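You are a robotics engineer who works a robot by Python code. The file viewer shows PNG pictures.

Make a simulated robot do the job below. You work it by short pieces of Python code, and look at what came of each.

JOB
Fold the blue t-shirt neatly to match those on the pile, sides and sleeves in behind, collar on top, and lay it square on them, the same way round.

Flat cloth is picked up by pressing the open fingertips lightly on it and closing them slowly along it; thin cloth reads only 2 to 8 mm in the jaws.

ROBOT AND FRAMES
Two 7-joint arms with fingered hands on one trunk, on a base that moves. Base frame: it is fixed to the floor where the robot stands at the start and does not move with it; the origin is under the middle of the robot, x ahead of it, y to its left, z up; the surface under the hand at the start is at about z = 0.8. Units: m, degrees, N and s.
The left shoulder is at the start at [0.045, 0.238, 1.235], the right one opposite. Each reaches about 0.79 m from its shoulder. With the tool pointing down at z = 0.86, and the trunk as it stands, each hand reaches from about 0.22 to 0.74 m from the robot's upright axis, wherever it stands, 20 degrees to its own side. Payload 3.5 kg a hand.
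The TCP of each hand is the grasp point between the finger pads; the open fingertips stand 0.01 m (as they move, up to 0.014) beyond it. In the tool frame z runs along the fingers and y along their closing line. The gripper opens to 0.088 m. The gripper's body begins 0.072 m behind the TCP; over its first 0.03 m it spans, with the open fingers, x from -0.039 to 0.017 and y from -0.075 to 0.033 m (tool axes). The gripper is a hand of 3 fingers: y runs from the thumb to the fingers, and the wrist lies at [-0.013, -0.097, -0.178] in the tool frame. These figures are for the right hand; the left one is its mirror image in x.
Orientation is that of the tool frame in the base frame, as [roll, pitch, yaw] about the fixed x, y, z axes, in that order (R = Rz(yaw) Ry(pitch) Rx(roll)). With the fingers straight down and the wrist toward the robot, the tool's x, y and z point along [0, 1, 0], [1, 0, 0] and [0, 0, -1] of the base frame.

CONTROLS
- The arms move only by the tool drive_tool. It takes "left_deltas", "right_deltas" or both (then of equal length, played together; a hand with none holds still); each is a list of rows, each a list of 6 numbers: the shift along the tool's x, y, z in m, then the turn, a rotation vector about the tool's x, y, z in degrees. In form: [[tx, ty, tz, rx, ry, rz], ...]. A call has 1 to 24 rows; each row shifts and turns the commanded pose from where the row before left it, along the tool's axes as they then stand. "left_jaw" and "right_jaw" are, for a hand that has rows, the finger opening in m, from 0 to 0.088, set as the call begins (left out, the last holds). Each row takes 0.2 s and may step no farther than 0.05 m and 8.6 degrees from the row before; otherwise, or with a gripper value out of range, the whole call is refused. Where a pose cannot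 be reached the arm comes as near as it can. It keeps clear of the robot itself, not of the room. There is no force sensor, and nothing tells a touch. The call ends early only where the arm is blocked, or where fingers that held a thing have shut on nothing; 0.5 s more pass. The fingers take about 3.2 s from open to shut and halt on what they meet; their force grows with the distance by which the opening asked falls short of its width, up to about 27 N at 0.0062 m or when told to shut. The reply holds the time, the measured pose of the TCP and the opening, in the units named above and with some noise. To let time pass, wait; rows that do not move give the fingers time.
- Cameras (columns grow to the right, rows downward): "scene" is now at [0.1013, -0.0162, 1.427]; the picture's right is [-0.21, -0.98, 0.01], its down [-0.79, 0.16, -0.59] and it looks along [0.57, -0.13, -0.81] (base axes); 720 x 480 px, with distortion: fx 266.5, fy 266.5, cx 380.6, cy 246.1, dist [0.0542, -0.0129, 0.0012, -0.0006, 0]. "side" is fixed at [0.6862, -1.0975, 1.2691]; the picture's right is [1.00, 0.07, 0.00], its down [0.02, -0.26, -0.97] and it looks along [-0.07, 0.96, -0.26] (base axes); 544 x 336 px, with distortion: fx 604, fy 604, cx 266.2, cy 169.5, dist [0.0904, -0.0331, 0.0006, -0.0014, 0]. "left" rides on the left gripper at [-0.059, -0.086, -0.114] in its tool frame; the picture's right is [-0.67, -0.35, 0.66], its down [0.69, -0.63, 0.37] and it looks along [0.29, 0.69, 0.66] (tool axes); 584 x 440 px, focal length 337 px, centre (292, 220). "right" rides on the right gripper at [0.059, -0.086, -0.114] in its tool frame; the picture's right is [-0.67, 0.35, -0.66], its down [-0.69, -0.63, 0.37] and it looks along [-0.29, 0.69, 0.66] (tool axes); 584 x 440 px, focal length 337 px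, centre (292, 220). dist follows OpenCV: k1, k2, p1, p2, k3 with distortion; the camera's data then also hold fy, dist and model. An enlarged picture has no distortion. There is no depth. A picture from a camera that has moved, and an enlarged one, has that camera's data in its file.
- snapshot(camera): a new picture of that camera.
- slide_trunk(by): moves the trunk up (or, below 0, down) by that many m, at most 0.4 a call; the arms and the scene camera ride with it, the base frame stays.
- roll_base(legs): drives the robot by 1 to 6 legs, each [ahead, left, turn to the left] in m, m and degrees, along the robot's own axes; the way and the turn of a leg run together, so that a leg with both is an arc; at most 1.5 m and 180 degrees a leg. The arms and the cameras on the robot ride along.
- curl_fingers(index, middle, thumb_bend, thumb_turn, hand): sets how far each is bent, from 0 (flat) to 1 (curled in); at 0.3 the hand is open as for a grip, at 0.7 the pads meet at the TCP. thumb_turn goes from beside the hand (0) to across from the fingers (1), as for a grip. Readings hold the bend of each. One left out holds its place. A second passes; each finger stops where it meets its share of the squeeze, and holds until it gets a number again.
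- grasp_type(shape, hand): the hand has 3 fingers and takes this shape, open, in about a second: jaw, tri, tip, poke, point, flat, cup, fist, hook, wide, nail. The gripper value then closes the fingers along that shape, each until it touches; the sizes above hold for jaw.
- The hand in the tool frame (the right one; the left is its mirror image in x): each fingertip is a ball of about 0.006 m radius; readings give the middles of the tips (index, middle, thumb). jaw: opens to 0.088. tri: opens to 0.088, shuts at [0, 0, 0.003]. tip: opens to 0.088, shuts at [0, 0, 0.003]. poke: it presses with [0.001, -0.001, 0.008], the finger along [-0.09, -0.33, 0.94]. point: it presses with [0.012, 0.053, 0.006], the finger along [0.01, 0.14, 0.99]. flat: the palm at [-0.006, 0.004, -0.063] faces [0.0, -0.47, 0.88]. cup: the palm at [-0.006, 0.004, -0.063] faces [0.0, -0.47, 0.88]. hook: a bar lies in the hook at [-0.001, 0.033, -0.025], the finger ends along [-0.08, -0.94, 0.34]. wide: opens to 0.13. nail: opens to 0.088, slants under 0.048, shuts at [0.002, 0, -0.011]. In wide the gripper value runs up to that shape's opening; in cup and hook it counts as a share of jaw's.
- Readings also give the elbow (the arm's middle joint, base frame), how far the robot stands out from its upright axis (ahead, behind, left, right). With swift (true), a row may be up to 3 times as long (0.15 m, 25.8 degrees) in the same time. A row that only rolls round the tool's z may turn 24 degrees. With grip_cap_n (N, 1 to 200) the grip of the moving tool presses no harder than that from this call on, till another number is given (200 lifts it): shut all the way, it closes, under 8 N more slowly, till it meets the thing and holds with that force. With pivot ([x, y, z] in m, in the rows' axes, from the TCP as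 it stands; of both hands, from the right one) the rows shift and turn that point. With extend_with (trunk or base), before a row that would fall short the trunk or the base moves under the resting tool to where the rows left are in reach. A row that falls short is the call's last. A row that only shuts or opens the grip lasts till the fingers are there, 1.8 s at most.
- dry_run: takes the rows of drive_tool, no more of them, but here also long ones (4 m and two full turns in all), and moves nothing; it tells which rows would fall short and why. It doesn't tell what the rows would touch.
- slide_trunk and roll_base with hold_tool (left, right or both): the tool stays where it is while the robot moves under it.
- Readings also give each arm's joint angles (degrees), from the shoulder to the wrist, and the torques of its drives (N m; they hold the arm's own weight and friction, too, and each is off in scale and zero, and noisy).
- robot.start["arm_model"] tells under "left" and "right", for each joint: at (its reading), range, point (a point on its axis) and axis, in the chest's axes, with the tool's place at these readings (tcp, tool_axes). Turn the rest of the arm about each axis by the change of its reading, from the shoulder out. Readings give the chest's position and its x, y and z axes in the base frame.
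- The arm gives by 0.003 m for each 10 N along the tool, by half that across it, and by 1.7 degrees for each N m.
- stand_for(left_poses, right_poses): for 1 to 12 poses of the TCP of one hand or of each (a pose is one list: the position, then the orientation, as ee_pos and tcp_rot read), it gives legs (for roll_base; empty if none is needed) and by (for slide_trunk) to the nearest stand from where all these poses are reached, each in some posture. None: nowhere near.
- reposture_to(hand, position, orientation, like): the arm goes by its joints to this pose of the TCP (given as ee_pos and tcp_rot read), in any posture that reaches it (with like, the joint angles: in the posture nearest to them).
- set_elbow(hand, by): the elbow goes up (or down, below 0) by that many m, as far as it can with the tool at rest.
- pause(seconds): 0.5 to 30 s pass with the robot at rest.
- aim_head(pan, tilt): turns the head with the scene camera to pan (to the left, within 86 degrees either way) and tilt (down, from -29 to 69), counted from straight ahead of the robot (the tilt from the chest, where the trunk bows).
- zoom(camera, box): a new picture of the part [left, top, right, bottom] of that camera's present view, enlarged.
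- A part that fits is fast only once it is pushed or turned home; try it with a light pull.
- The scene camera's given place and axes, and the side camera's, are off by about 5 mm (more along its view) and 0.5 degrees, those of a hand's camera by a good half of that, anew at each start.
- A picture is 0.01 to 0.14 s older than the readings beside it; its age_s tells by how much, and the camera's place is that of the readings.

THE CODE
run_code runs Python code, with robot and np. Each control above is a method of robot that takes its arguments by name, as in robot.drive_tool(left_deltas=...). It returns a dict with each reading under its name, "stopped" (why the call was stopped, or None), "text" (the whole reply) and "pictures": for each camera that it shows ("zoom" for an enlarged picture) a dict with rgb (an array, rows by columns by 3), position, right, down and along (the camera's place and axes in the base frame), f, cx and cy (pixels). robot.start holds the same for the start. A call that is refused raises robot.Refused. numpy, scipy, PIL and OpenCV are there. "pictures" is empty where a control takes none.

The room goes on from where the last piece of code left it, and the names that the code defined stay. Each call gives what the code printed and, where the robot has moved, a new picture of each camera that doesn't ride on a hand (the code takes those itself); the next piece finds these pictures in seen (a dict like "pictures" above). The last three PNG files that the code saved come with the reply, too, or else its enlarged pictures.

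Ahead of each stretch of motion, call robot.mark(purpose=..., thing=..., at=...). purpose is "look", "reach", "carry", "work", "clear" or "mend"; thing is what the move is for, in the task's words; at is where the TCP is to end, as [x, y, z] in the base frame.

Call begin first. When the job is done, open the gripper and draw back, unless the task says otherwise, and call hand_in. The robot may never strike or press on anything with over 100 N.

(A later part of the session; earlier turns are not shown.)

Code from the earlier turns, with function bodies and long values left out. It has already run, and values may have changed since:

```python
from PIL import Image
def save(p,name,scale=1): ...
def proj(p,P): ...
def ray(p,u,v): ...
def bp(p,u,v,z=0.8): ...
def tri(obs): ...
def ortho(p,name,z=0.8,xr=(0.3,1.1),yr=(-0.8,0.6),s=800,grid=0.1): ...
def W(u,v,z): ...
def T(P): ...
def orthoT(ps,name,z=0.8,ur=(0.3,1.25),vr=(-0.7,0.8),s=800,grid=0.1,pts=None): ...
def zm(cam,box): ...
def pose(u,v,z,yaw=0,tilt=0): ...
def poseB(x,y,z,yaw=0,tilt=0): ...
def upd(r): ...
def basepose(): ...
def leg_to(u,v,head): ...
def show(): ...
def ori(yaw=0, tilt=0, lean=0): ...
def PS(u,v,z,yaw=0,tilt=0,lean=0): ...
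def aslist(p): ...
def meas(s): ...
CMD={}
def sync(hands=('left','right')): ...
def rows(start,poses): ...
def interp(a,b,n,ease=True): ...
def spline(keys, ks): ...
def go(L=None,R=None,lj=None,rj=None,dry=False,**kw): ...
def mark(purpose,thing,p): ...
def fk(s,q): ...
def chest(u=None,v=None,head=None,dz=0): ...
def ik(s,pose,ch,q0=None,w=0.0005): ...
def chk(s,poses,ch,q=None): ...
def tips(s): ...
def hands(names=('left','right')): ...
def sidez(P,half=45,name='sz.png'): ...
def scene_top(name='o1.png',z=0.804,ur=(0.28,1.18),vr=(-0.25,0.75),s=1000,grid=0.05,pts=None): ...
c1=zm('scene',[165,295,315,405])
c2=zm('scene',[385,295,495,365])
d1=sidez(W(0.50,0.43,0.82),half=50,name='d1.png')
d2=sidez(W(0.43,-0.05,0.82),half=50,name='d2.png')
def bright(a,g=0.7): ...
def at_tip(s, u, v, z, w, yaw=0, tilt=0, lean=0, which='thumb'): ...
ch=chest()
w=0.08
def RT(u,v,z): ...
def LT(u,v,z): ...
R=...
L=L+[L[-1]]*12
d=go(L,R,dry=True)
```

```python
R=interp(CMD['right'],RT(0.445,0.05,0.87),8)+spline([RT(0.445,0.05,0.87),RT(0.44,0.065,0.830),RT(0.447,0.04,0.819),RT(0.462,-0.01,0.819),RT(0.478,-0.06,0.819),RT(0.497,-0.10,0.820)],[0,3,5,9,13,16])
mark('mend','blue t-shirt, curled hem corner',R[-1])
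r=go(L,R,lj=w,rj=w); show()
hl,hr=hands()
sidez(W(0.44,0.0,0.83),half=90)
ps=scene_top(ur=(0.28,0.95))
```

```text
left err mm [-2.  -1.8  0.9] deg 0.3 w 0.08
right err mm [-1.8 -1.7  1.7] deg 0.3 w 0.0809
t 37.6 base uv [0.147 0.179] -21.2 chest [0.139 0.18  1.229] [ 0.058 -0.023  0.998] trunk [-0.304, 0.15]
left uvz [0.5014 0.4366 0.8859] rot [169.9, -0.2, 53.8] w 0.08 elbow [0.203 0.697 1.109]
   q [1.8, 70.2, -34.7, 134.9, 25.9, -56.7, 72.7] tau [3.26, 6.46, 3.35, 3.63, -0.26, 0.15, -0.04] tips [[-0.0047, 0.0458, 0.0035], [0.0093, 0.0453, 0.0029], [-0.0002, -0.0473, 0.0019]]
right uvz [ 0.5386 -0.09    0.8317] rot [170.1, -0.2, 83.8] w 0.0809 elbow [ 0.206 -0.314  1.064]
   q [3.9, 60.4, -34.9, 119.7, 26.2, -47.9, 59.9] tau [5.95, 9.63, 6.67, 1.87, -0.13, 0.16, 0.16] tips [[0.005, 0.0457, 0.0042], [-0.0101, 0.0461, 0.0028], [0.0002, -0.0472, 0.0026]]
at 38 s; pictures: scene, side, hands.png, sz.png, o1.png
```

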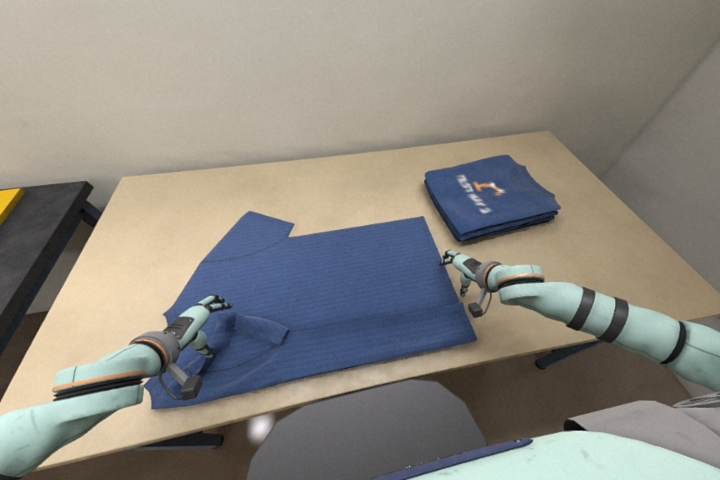

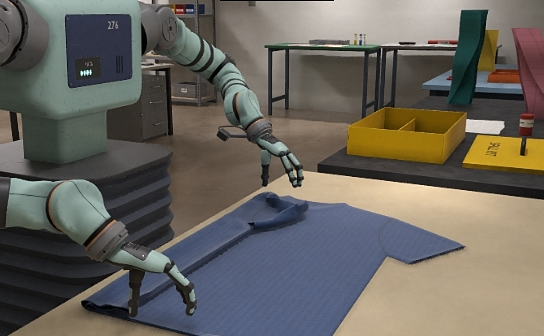

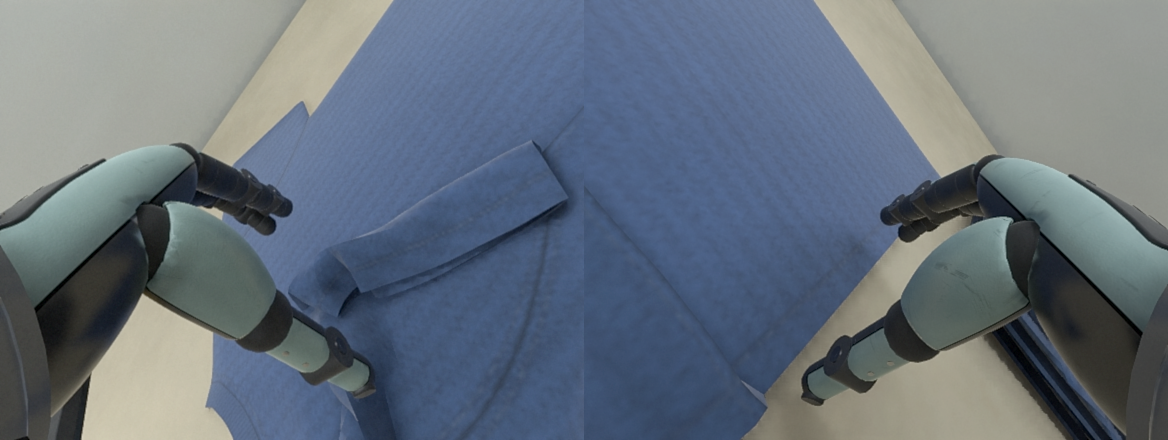

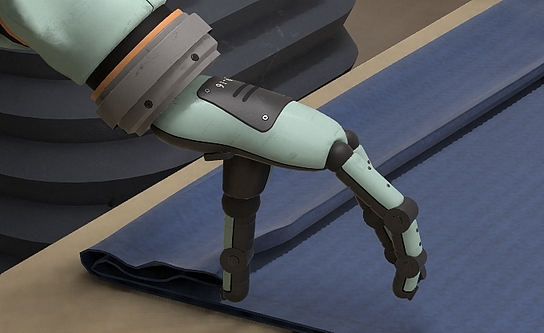

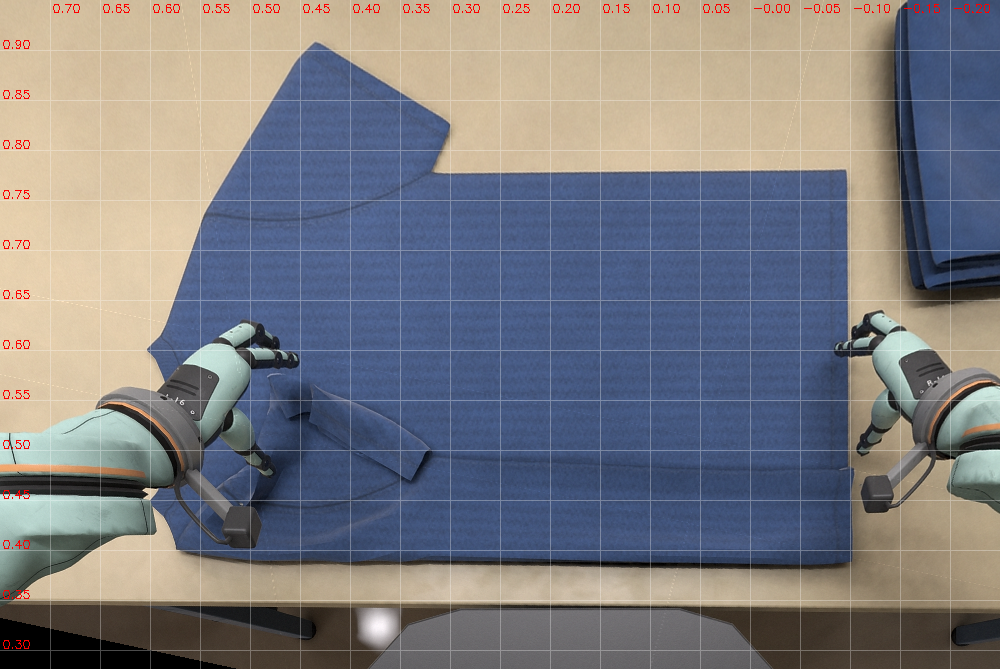

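```python
def LT(u,v,z): return at_tip('left',u,v,z,w,-20,21)
L=spline([CMD['left'],LT(0.46,0.44,0.84),LT(0.46,0.45,0.821),LT(0.478,0.495,0.821),LT(0.53,0.478,0.820),LT(0.585,0.438,0.820),LT(0.565,0.385,0.820),LT(0.538,0.32,0.820)],[0,3,5,8,12,16,20,24])
R=spline([CMD['right'],PS(0.55,-0.09,0.87,12,8),PS(0.66,-0.075,0.90,0,0)],[0,4,12]); R=R+[R[-1]]*12
d=go(L,R,dry=True)
if 'every row is in reach' in d['text']:
    mark('mend','blue t-shirt, curled sleeve',L[-1])
    r=go(L,R,rj=0.026); show()
    hl,hr=hands()
    sidez(W(0.5,0.43,0.83),half=70)
    ps=scene_top(ur=(0.28,0.95))
```

```text
left_deltas 24 max step [0.02  5.995]
right_deltas 24 max step [0.021 2.334]
every row is in reach
left fingertips at the last pose, as now bent (base frame): [[0.676, 0.044, 0.853], [0.685, 0.055, 0.854], [0.614, 0.105, 0.821]]
right fingertips at the last pose, as now bent (base frame): [[0.631, -0.32, 0.898], [0.626, -0.334, 0.899], [0.543, -0.291, 0.899]]
left err mm [-2.7 -2.6  1.1] deg 0.63 w 0.08
right err mm [-1.9 -2.2  1.7] deg 0.22 w 0.026
t 43.0 base uv [0.147 0.179] -21.2 chest [0.14  0.179 1.229] [ 0.059 -0.023  0.998] trunk [-0.304, 0.15]
left uvz [0.575  0.303  0.8395] rot [159.0, -0.6, 48.8] w 0.08 elbow [0.26  0.597 0.995]
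   q [14.7, 41.0, -47.5, 116.0, 5.9, -55.1, 68.3] tau [5.75, 3.15, 3.01, 4.58, -0.21, 0.28, -0.03] tips [[-0.0047, 0.0458, 0.0035], [0.0093, 0.0453, 0.0029], [-0.0002, -0.0473, 0.0019]]
right uvz [ 0.6581 -0.0772  0.9017] rot [179.8, -0.1, 69.0] w 0.026 elbow [ 0.335 -0.27   1.069]
   q [32.3, 51.4, -35.9, 105.6, 55.1, -81.5, 70.8] tau [12.16, 8.43, 7.83, 1.08, -0.13, 0.13, 0.14] tips [[0.0048, 0.0186, 0.0039], [-0.0102, 0.0186, 0.0024], [0.0004, -0.0191, 0.003]]
at 43 s; pictures: scene, side, hands.png, sz.png, o1.png
```

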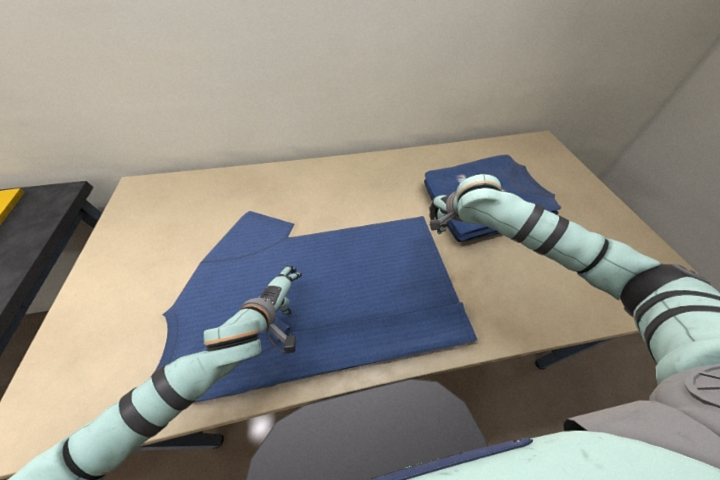

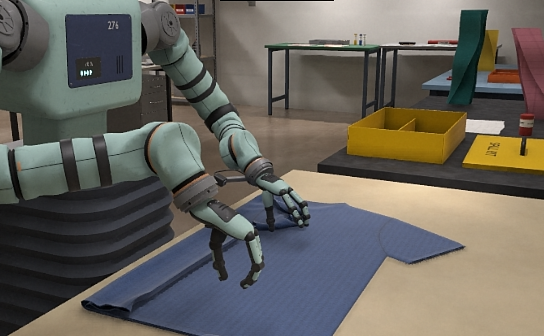

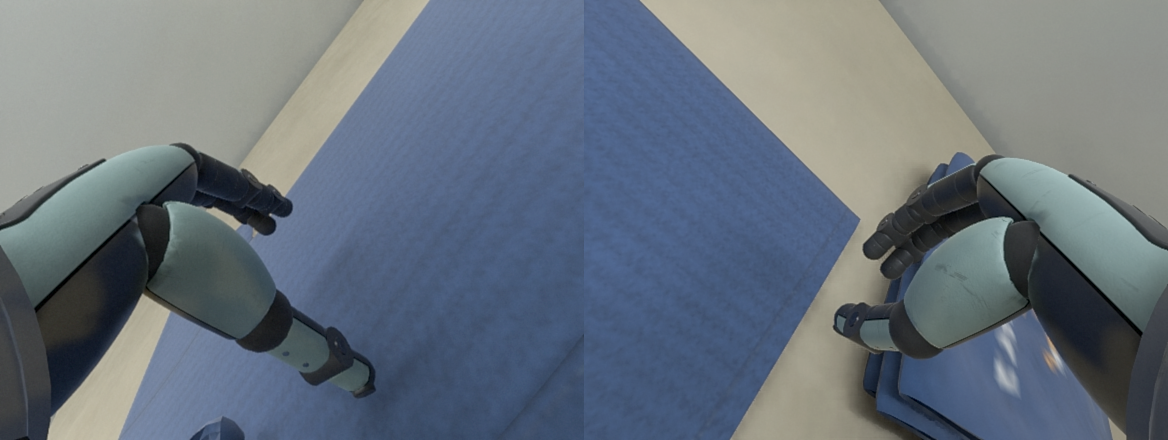

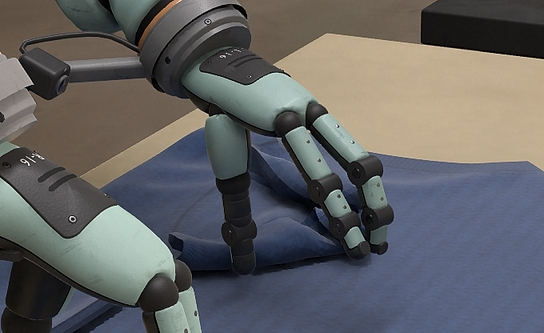

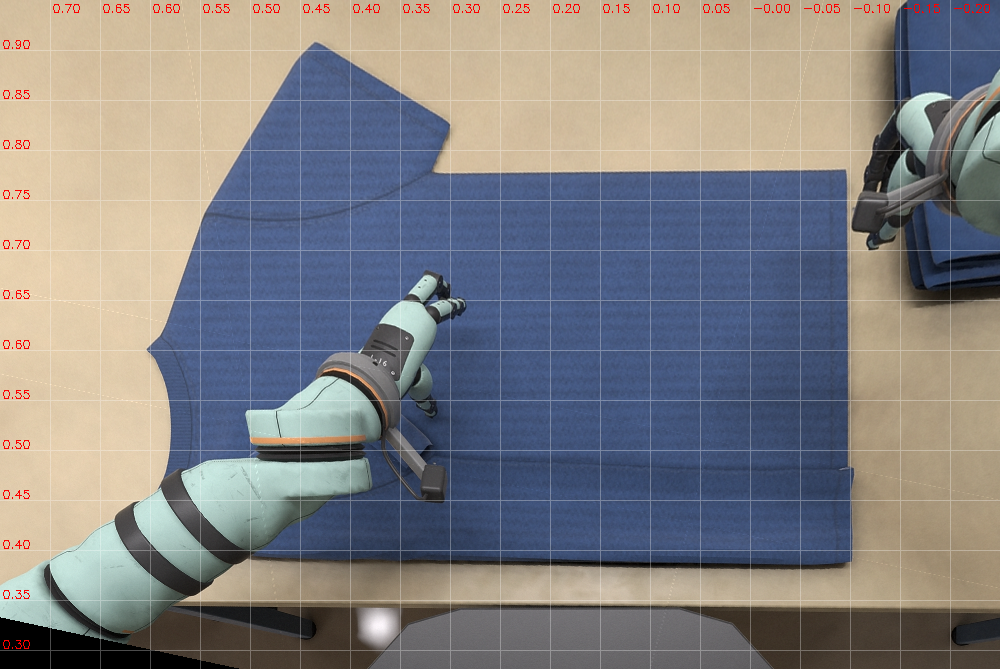

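```python
L=spline([CMD['left'],LT(0.535,0.325,0.86),at_tip('left',0.50,0.43,0.885,w,-15,8)],[0,3,9])
mark('mend','blue t-shirt, curled sleeve',L[-1])
r=go(L,None)
hl,=hands(('left',))
c1=zm('scene',[165,280,330,400]); d1=sidez(W(0.50,0.43,0.82),half=55,name='d1.png')
Image.fromarray(bright(c1['rgb'])).save('c1.png'); Image.fromarray(bright(d1['rgb'])).save('d1.png')
```

```text
left err mm [-1.8 -2.1  1.8] deg 0.28 w 0.08
at 45 s; pictures: scene, side, hands.png, c1.png, d1.png
```

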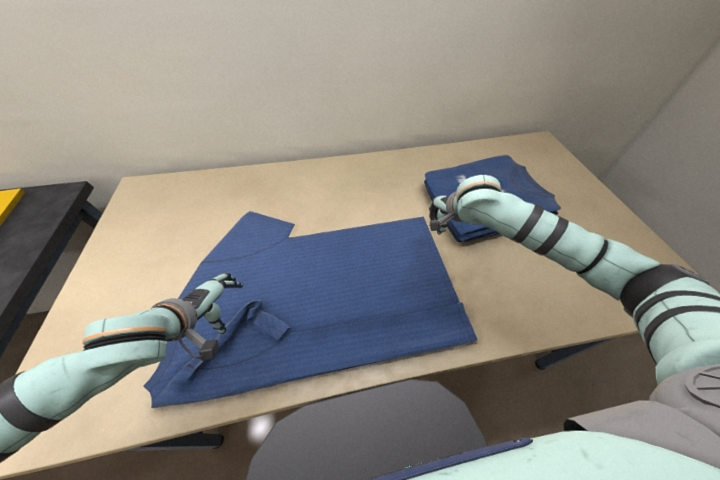

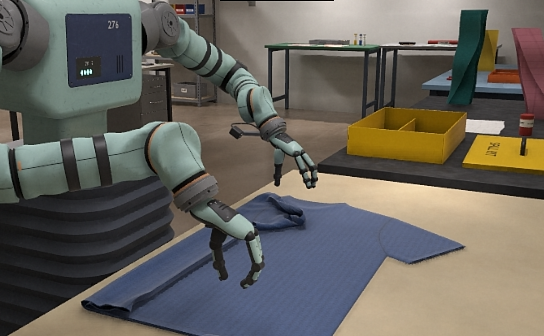

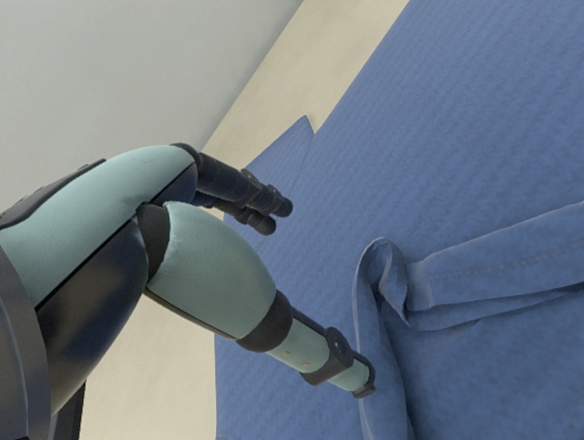

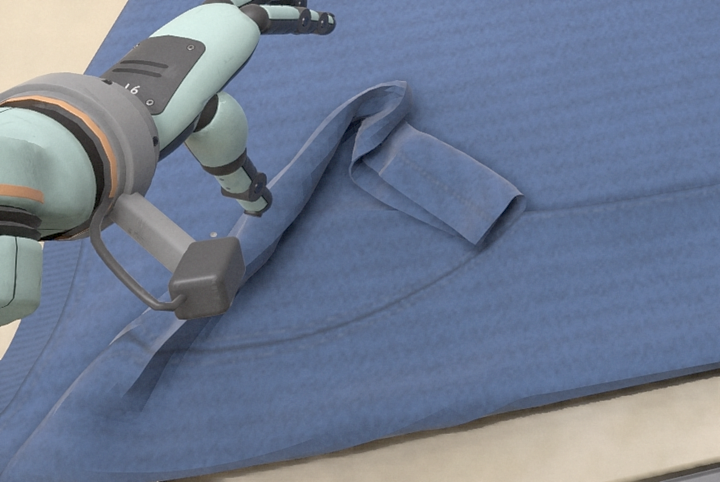

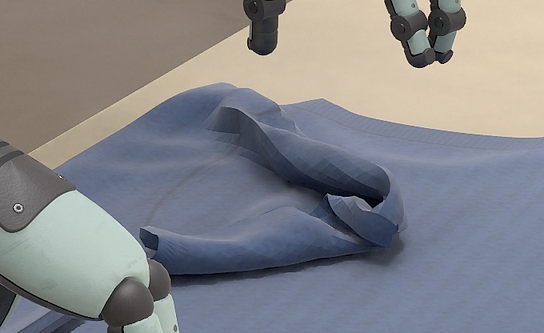

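```python
e1=zm('left',[330,215,490,335]); Image.fromarray(bright(e1['rgb'])).save('e1.png')
e2=zm('scene',[228,292,288,332]); Image.fromarray(bright(e2['rgb'])).save('e2.png')
e3=zm('side',[245,190,326,240]); Image.fromarray(bright(e3['rgb'])).resize((1088,666),Image.LANCZOS).save('e3.png')
```

```text
at 45 s; pictures: e1.png, e2.png, e3.png
```

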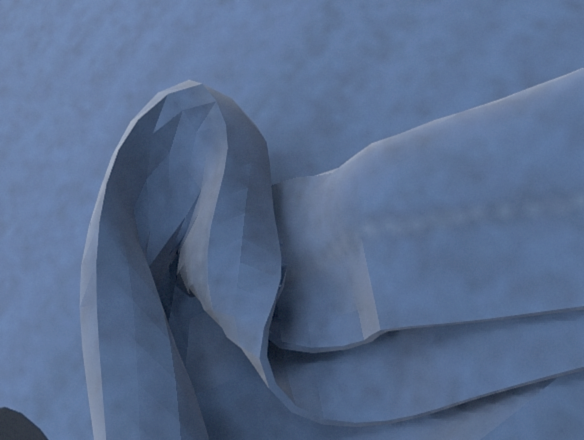

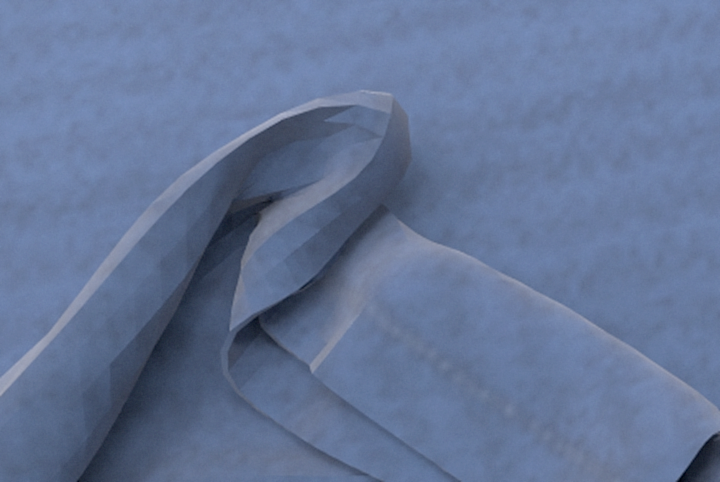

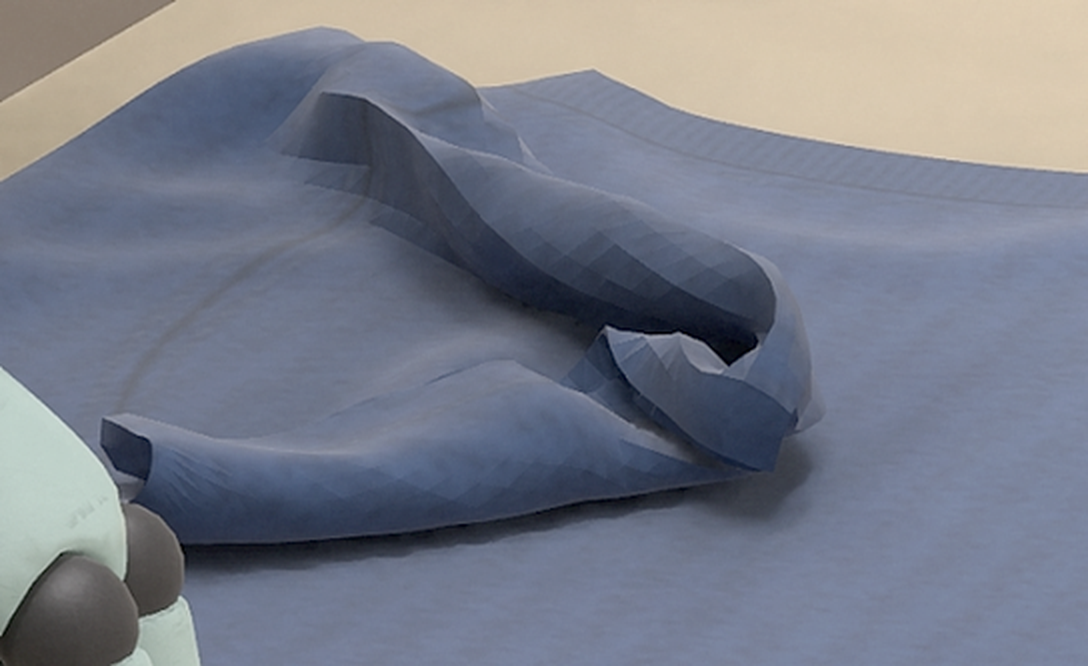

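```python
for n,obs in dict(tip=[(e1,262,360),(e2,232,330),(e3,303.5,163.5)],bow=[(e1,192,82),(e2,390,95)],wall=[(e1,205,200),(e2,320,185)],cuffk=[(e1,365,342),(e2,312,372)],low=[(e1,273,186),(e2,383,206)]).items():
    X,res=tri(obs); print(n,np.round(T(X),4),res)
orthoT([hl,e1],'o1.png',z=0.83,ur=(0.42,0.62),vr=(0.30,0.52),s=3500,grid=0.02)
orthoT([c1,e2],'o2.png',z=0.83,ur=(0.42,0.62),vr=(0.30,0.52),s=3500,grid=0.02)
```

```text
tip [0.5387 0.4065 0.8217] [array([24.9, 12.5]), array([ 2.3, -9.1]), array([ 5.8, -5. ])]
bow [0.5769 0.3768 0.8327] [array([10.3,  0.3]), array([-6.4, -6. ])]
wall [0.5633 0.3915 0.8275] [array([14.2,  1.1]), array([-8.3, -8.2])]
cuffk [0.5306 0.3945 0.8176] [array([23.2,  8.3]), array([ -7.9, -15.3])]
low [0.5622 0.3831 0.8165] [array([15. ,  2.3]), array([-7.8, -9.5])]
at 45 s; pictures: o1.png, o2.png
```

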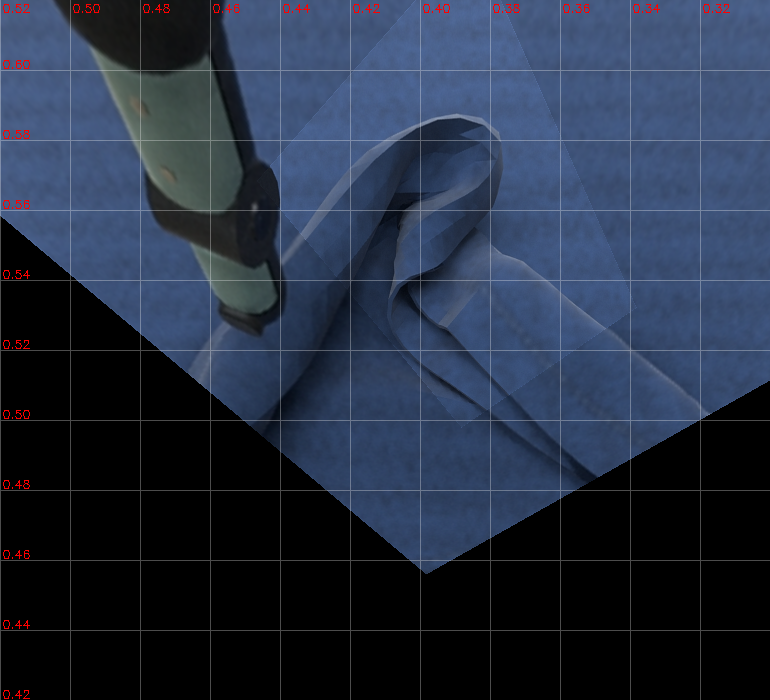

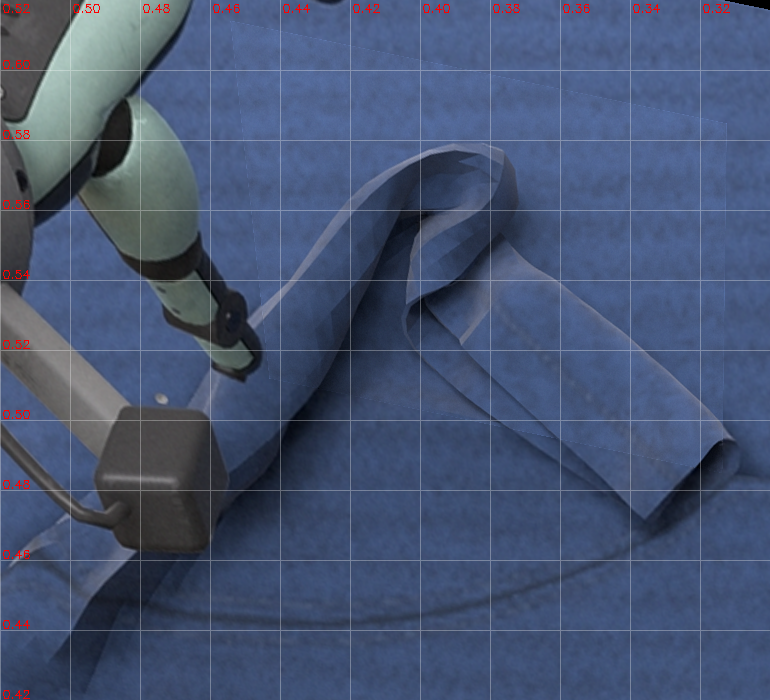

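```python
g=PS(0.542,0.406,0.846,-80,0)
L=interp(CMD['left'],PS(0.542,0.408,0.862,-78,0),11)+interp(PS(0.542,0.408,0.862,-78,0),g,2,False)
d=go(L,None,dry=True)
if 'every row is in reach' in d['text']:
    mark('mend','blue t-shirt, sleeve tip',PS(0.542,0.406,0.822))
    r=go(L,None,lj=0.016); show()
    hl,=hands(('left',))
    e1=zm('left',[200,190,400,340]); Image.fromarray(bright(e1['rgb'])).save('e1.png')
    e2=zm('scene',[215,280,305,340]); Image.fromarray(bright(e2['rgb'])).save('e2.png')
    e3=zm('side',[245,180,342,240]); Image.fromarray(bright(e3['rgb'])).resize((1088,666),Image.LANCZOS).save('e3.png')
```

```text
left_deltas 13 max step [0.008 7.199]
every row is in reach
left fingertips at the last pose, as now bent (base frame): [[0.635, 0.139, 0.845], [0.649, 0.136, 0.845], [0.659, 0.229, 0.846]]
left err mm [-2.1 -1.2  1.2] deg 0.49 w 0.0152
t 48.2 base uv [0.147 0.179] -21.2 chest [0.14 0.18 1.23] [ 0.059 -0.023  0.998] trunk [-0.304, 0.15]
left uvz [0.5399 0.4048 0.8472] rot [-179.8, -0.2, -11.4] w 0.0152 elbow [0.337 0.671 1.151]
   q [42.8, 69.1, -67.0, 104.1, 112.1, -45.1, -42.1] tau [8.34, 6.39, 4.39, 2.18, 0.12, 0.22, -0.02] tips [[-0.005, 0.0131, 0.0031], [0.0091, 0.0139, 0.0025], [-0.0004, -0.0148, 0.0031]]
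right uvz [ 0.6582 -0.0767  0.9018] rot [179.9, 0.0, 69.0] w 0.026 elbow [ 0.335 -0.27   1.07 ]
   q [32.2, 51.3, -35.9, 105.6, 55.0, -81.4, 70.8] tau [12.21, 9.18, 7.7, 1.17, -0.12, 0.13, 0.16] tips [[0.0048, 0.0186, 0.0039], [-0.0102, 0.0186, 0.0024], [0.0004, -0.0191, 0.003]]
at 48 s; pictures: scene, side, e1.png, e2.png, e3.png
```

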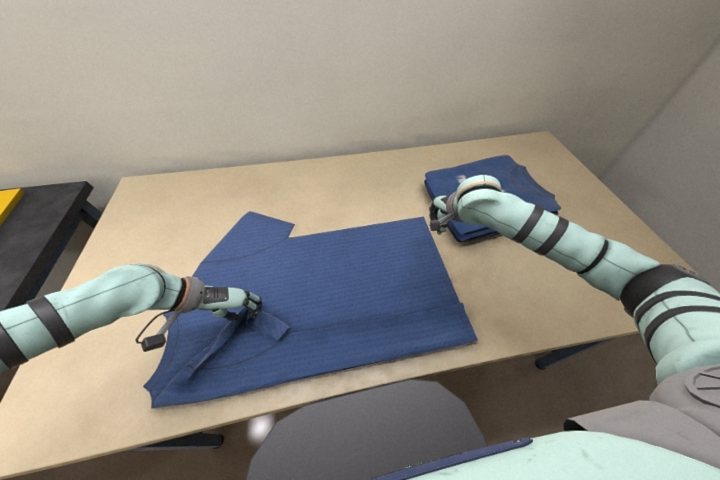

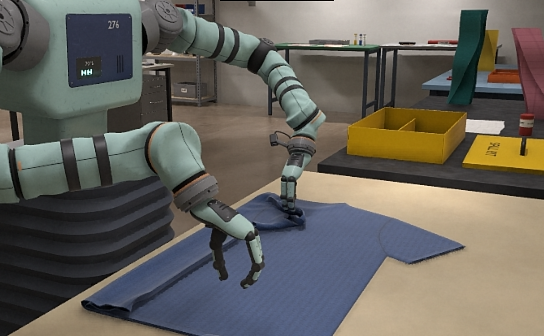

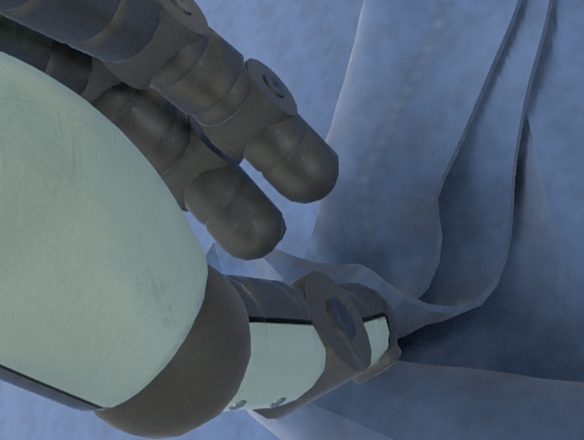

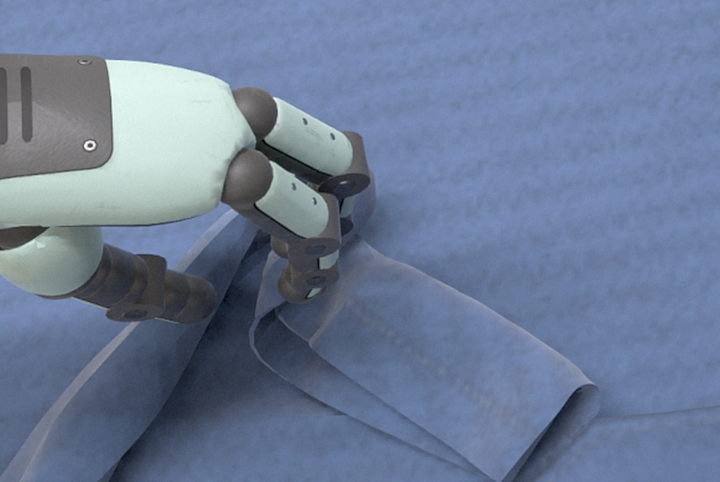

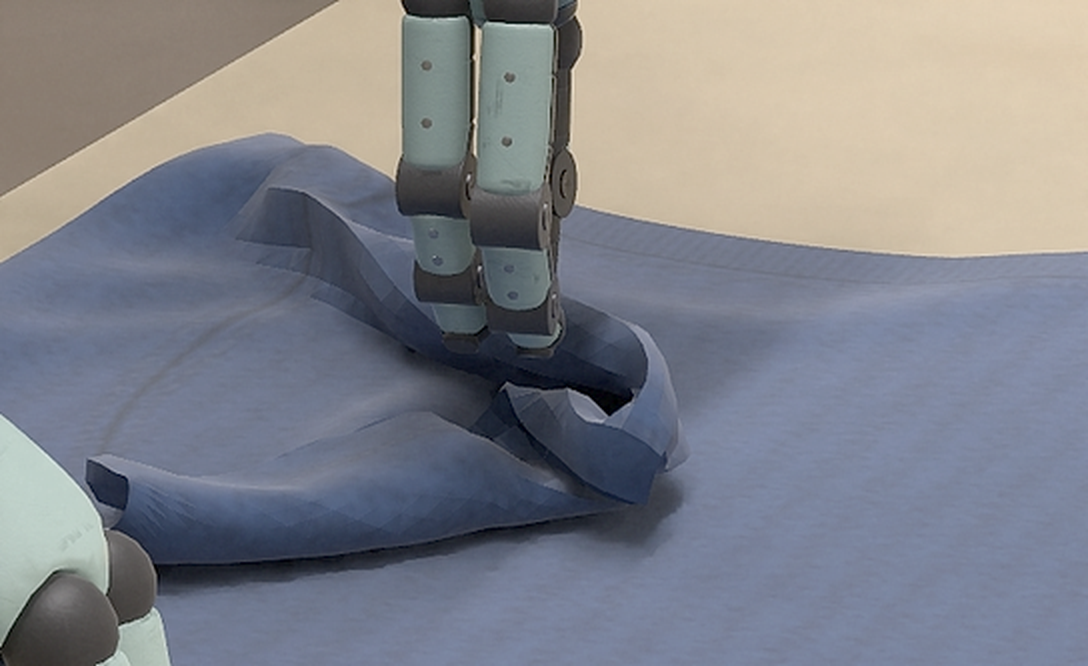

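```python
g=PS(0.545,0.405,0.8205,-80,0)
r=go(interp(CMD['left'],g,4),None)
r=go([g]*4,None,lj=0.0); show()
e1=zm('left',[200,190,400,340]); Image.fromarray(bright(e1['rgb'])).save('e1.png')
e2=zm('scene',[215,280,305,340]); Image.fromarray(bright(e2['rgb'])).save('e2.png')
e3=zm('side',[245,180,342,240]); Image.fromarray(bright(e3['rgb'])).save('e3.png')
```

```text
left err mm [-1.2 -1.3  1.2] deg 0.49 w 0.0152
left err mm [-1.3 -1.4  1.5] deg 0.54 w 0.0
t 51.8 base uv [0.147 0.179] -21.2 chest [0.14 0.18 1.23] [ 0.059 -0.023  0.998] trunk [-0.304, 0.15]
left uvz [0.5437 0.4036 0.822 ] rot [-179.8, -0.3, -11.4] w 0.0 elbow [0.34  0.663 1.133]
   q [41.2, 65.6, -67.1, 99.6, 111.5, -44.3, -45.1] tau [8.23, 6.02, 4.51, 1.85, 0.21, 0.17, -0.05] tips [[-0.0058, -0.0028, 0.0009], [0.0083, -0.0072, -0.0016], [0.001, 0.0121, -0.0022]]
right uvz [ 0.658  -0.0768  0.9018] rot [179.8, 0.0, 69.0] w 0.026 elbow [ 0.335 -0.27   1.07 ]
   q [32.2, 51.3, -35.9, 105.6, 54.9, -81.4, 70.8] tau [12.19, 8.91, 7.65, 1.05, -0.11, 0.15, 0.15] tips [[0.0048, 0.0186, 0.0039], [-0.0102, 0.0186, 0.0024], [0.0004, -0.0191, 0.003]]
at 53 s; pictures: scene, side, e1.png, e2.png, e3.png
```

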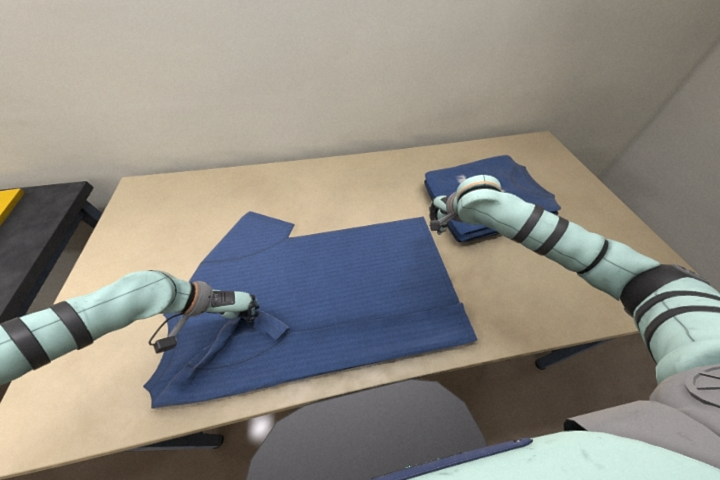

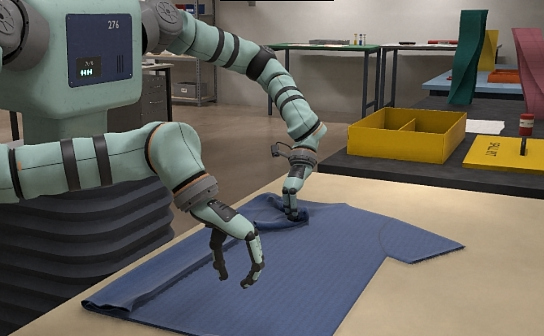

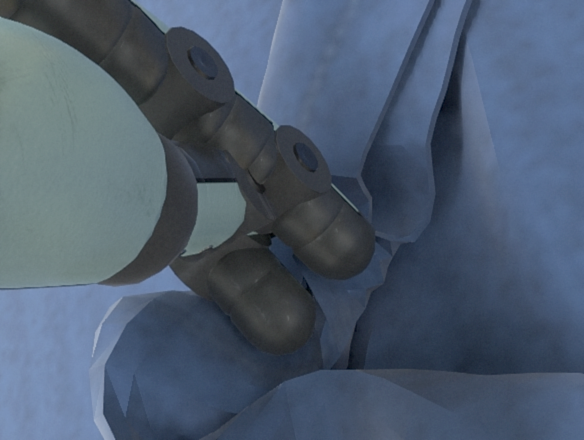

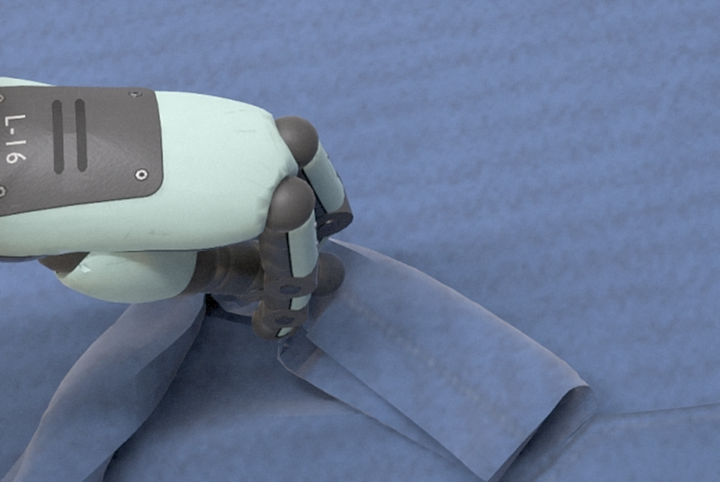

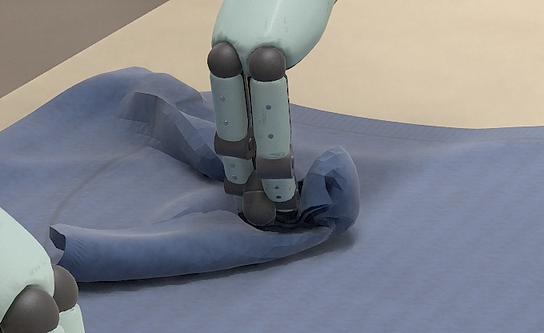

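```python
g=PS(0.556,0.412,0.850,-65,0)
mark('mend','blue t-shirt, sleeve tip',PS(0.61,0.437,0.83))
r=go(interp(CMD['left'],g,5),None); show()
e1=zm('left',[160,160,440,370]); Image.fromarray(bright(e1['rgb'])).save('e1.png')
e2=zm('scene',[205,270,325,350]); Image.fromarray(bright(e2['rgb'])).save('e2.png')
e3=zm('side',[245,180,342,240]); Image.fromarray(bright(e3['rgb'])).save('e3.png')
```

```text
left err mm [-2.  -2.   1.6] deg 0.62 w 0.0
t 54.0 base uv [0.147 0.179] -21.2 chest [0.14  0.18  1.229] [ 0.059 -0.023  0.998] trunk [-0.304, 0.15]
left uvz [0.554  0.41   0.8516] rot [-179.8, -0.3, 3.5] w 0.0 elbow [0.335 0.676 1.163]
   q [44.3, 71.5, -70.0, 107.2, 97.2, -35.3, -21.2] tau [8.71, 7.09, 4.63, 1.83, 0.09, 0.24, -0.06] tips [[-0.0055, -0.0014, 0.0017], [0.0089, -0.0067, -0.0017], [0.0014, 0.0089, -0.0014]]
right uvz [ 0.6582 -0.0767  0.9018] rot [179.8, 0.0, 69.0] w 0.026 elbow [ 0.335 -0.27   1.07 ]
   q [32.2, 51.4, -35.9, 105.6, 55.0, -81.5, 70.8] tau [11.85, 9.62, 7.82, 1.4, -0.12, 0.12, 0.14] tips [[0.0048, 0.0186, 0.0039], [-0.0102, 0.0186, 0.0024], [0.0004, -0.0191, 0.003]]
at 54 s; pictures: scene, side, e1.png, e2.png, e3.png
```

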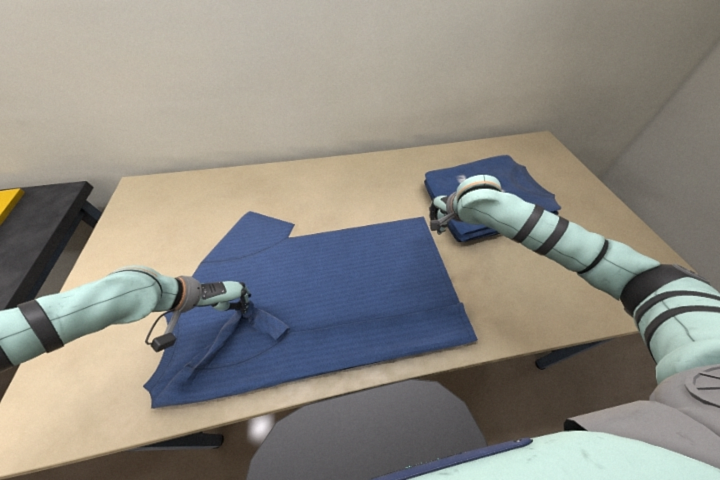

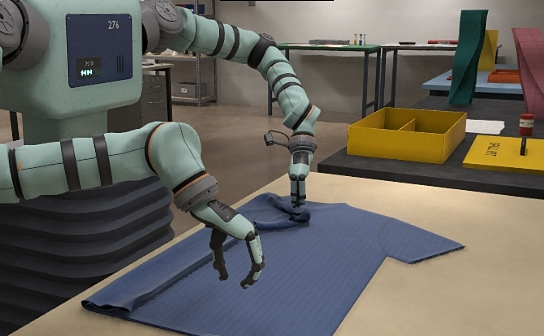

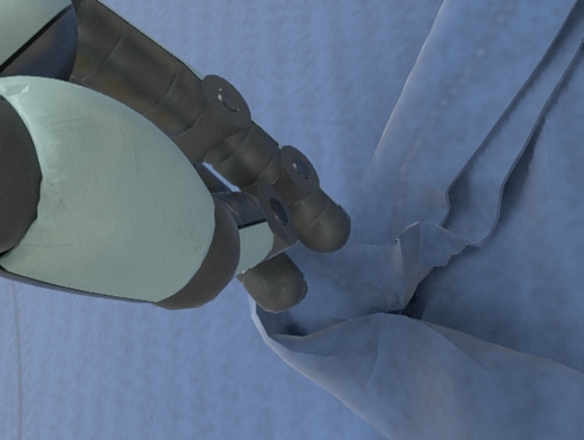

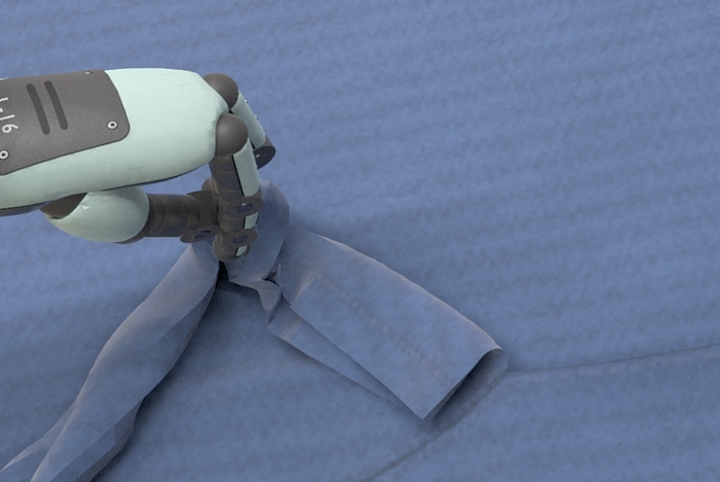

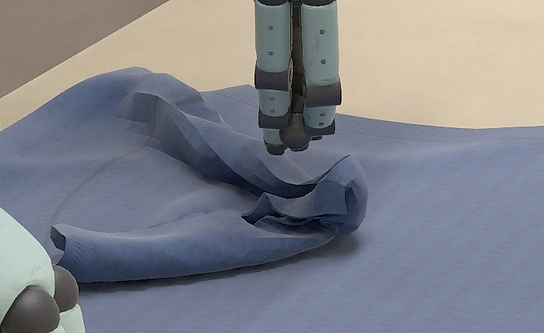

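```python
gl=PS(0.425,0.455,0.845,-80,0); gr=PS(0.494,0.388,0.852,50,0)
L=spline([CMD['left'],PS(0.50,0.44,0.87,-72,0),gl],[0,4,9]); L=L+[gl]*7
R=interp(CMD['right'],PS(0.497,0.38,0.885,48,0),13)+interp(PS(0.497,0.38,0.885,48,0),gr,3)
d=go(L,R,dry=True)
if 'every row is in reach' in d['text']:
    mark('mend','blue t-shirt, curled sleeve',gr)
    r=go(L,R,lj=0.02,rj=0.055); show()
    hl,hr=hands()
    orthoT([hr],'o1.png',z=0.815,ur=(0.40,0.64),vr=(0.27,0.54),s=2800,grid=0.02,pts=[T(t)[:2] for t in tips('right')+tips('left')])
    e3=zm('side',[205,130,382,240]); Image.fromarray(bright(e3['rgb'])).save('e3.png')
```

```text
left_deltas 16 max step [0.018 1.802]
right_deltas 16 max step [0.046 4.61 ]
every row is in reach
left fingertips at the last pose, as now bent (base frame): [[0.552, 0.274, 0.844], [0.568, 0.276, 0.849], [0.557, 0.263, 0.848]]
right fingertips at the last pose, as now bent (base frame): [[0.613, 0.197, 0.851], [0.621, 0.184, 0.851], [0.583, 0.174, 0.851]]
left err mm [-1.1 -1.   1.1] deg 0.37 w 0.0217
right err mm [ 0.2 -1.6  1.6] deg 0.32 w 0.0533
t 58.4 base uv [0.147 0.179] -21.2 chest [0.14  0.182 1.23 ] [ 0.059 -0.021  0.998] trunk [-0.304, 0.15]
left uvz [0.4239 0.454  0.8461] rot [-179.8, -0.3, -11.1] w 0.0217 elbow [0.259 0.712 1.203]
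   q [28.6, 86.9, -68.1, 122.7, 106.8, -30.6, -50.3] tau [4.89, 7.74, 3.21, 2.2, 0.11, 0.22, -0.05] tips [[-0.005, 0.0164, 0.0041], [0.0095, 0.0163, 0.0033], [-0.0004, -0.0169, 0.002]]
right uvz [0.4942 0.3864 0.8536] rot [-179.9, 0.0, 118.7] w 0.0533 elbow [0.419 0.016 1.048]
   q [57.2, -1.5, -75.3, 82.0, 45.0, -74.8, 67.7] tau [11.82, -2.31, 6.75, 1.59, -0.13, 0.13, 0.19] tips [[0.0057, 0.0334, 0.0026], [-0.01, 0.0332, 0.0027], [-0.0004, -0.0339, 0.0032]]
at 58 s; pictures: scene, side, hands.png, o1.png, e3.png
```

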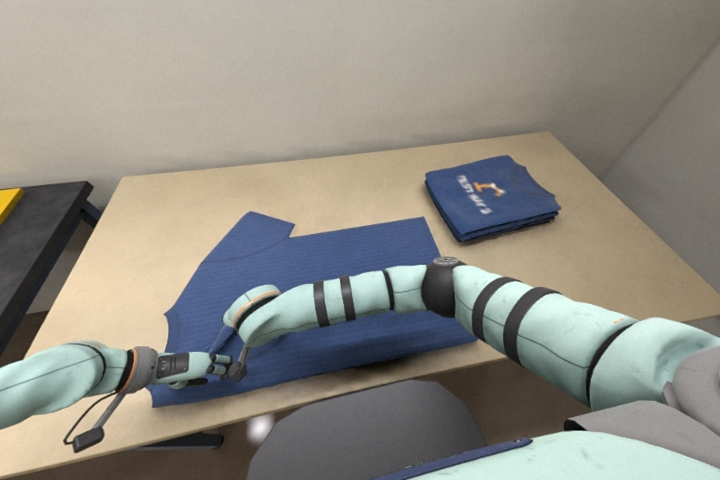

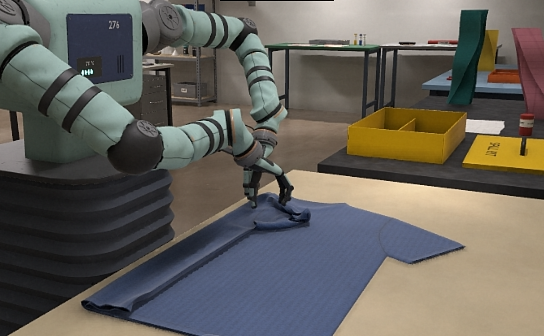

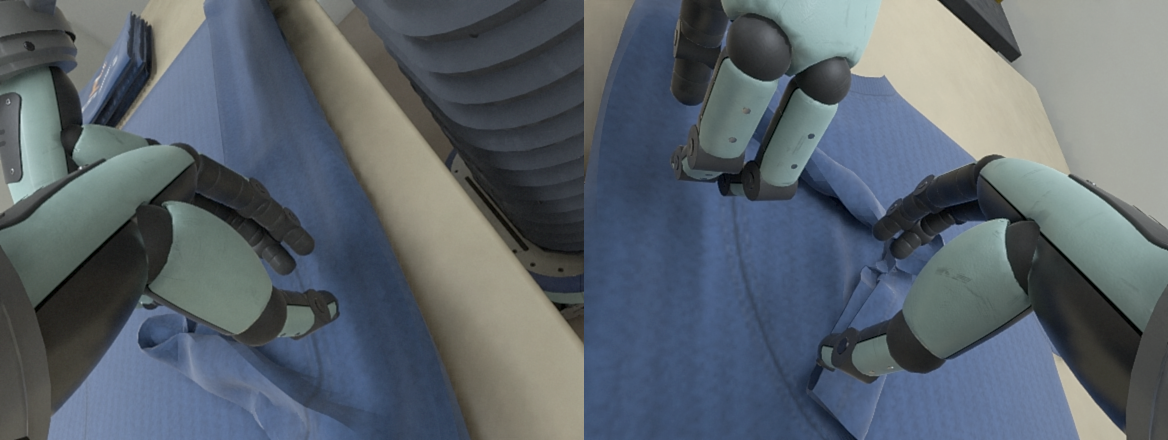

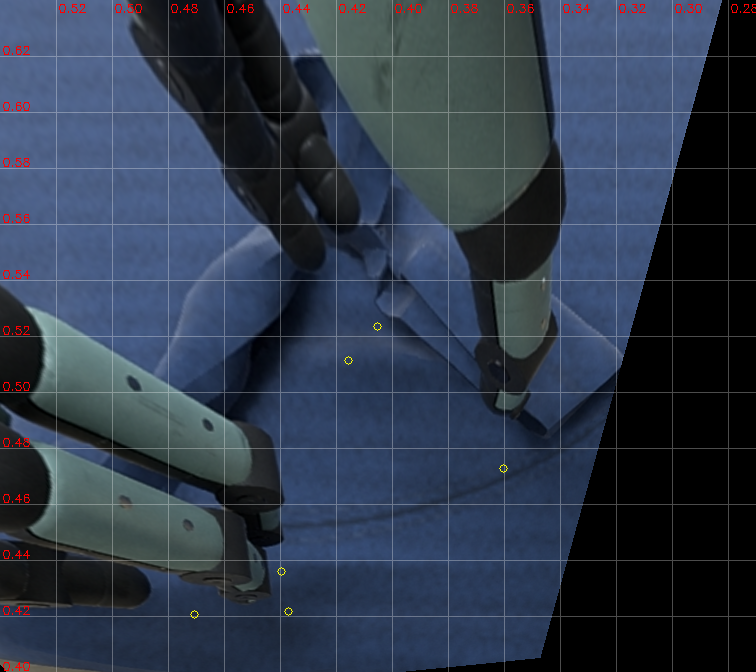

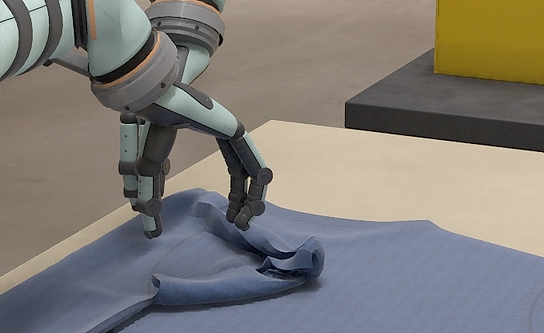

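```python
gl=PS(0.425,0.455,0.812,-80,0); g0=PS(0.497,0.393,0.817,50,0); g1=PS(0.562,0.325,0.816,50,0)
L=interp(CMD['left'],gl,5); R=interp(CMD['right'],PS(0.496,0.392,0.83,50,0),4)+interp(PS(0.496,0.392,0.83,50,0),g0,3)+interp(g0,g1,13)
L=L+[gl]*(len(R)-len(L))
mark('mend','blue t-shirt, curled sleeve',g1)
r=go(L,R); show()
hl,hr=hands()
e3=zm('side',[205,150,382,260]); Image.fromarray(bright(e3['rgb'])).resize((1088,666),Image.LANCZOS).save('e3.png')
```

```text
left err mm [-0.7 -1.3  2.3] deg 0.37 w 0.018
right err mm [-0.8 -2.   1.7] deg 0.32 w 0.0533
t 62.9 base uv [0.147 0.179] -21.2 chest [0.14  0.182 1.228] [ 0.06  -0.022  0.998] trunk [-0.304, 0.15]
left uvz [0.4243 0.4537 0.8143] rot [-179.8, -0.3, -11.1] w 0.018 elbow [0.263 0.708 1.177]
   q [26.8, 82.5, -69.1, 117.9, 105.4, -29.4, -53.2] tau [4.28, 8.46, 2.53, 2.4, 0.11, 0.01, -0.05] tips [[-0.005, 0.0159, 0.0045], [0.0094, 0.0155, 0.0038], [-0.0003, -0.0165, 0.003]]
right uvz [0.5612 0.323  0.8177] rot [-179.9, 0.0, 118.7] w 0.0533 elbow [ 0.457 -0.029  1.087]
   q [65.8, 9.8, -85.9, 78.2, 48.7, -54.2, 64.4] tau [14.49, 0.25, 7.37, 0.43, -0.08, 0.13, 0.17] tips [[0.0057, 0.0334, 0.0026], [-0.01, 0.0332, 0.0027], [-0.0004, -0.0339, 0.0032]]
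at 63 s; pictures: scene, side, hands.png, e3.png
```

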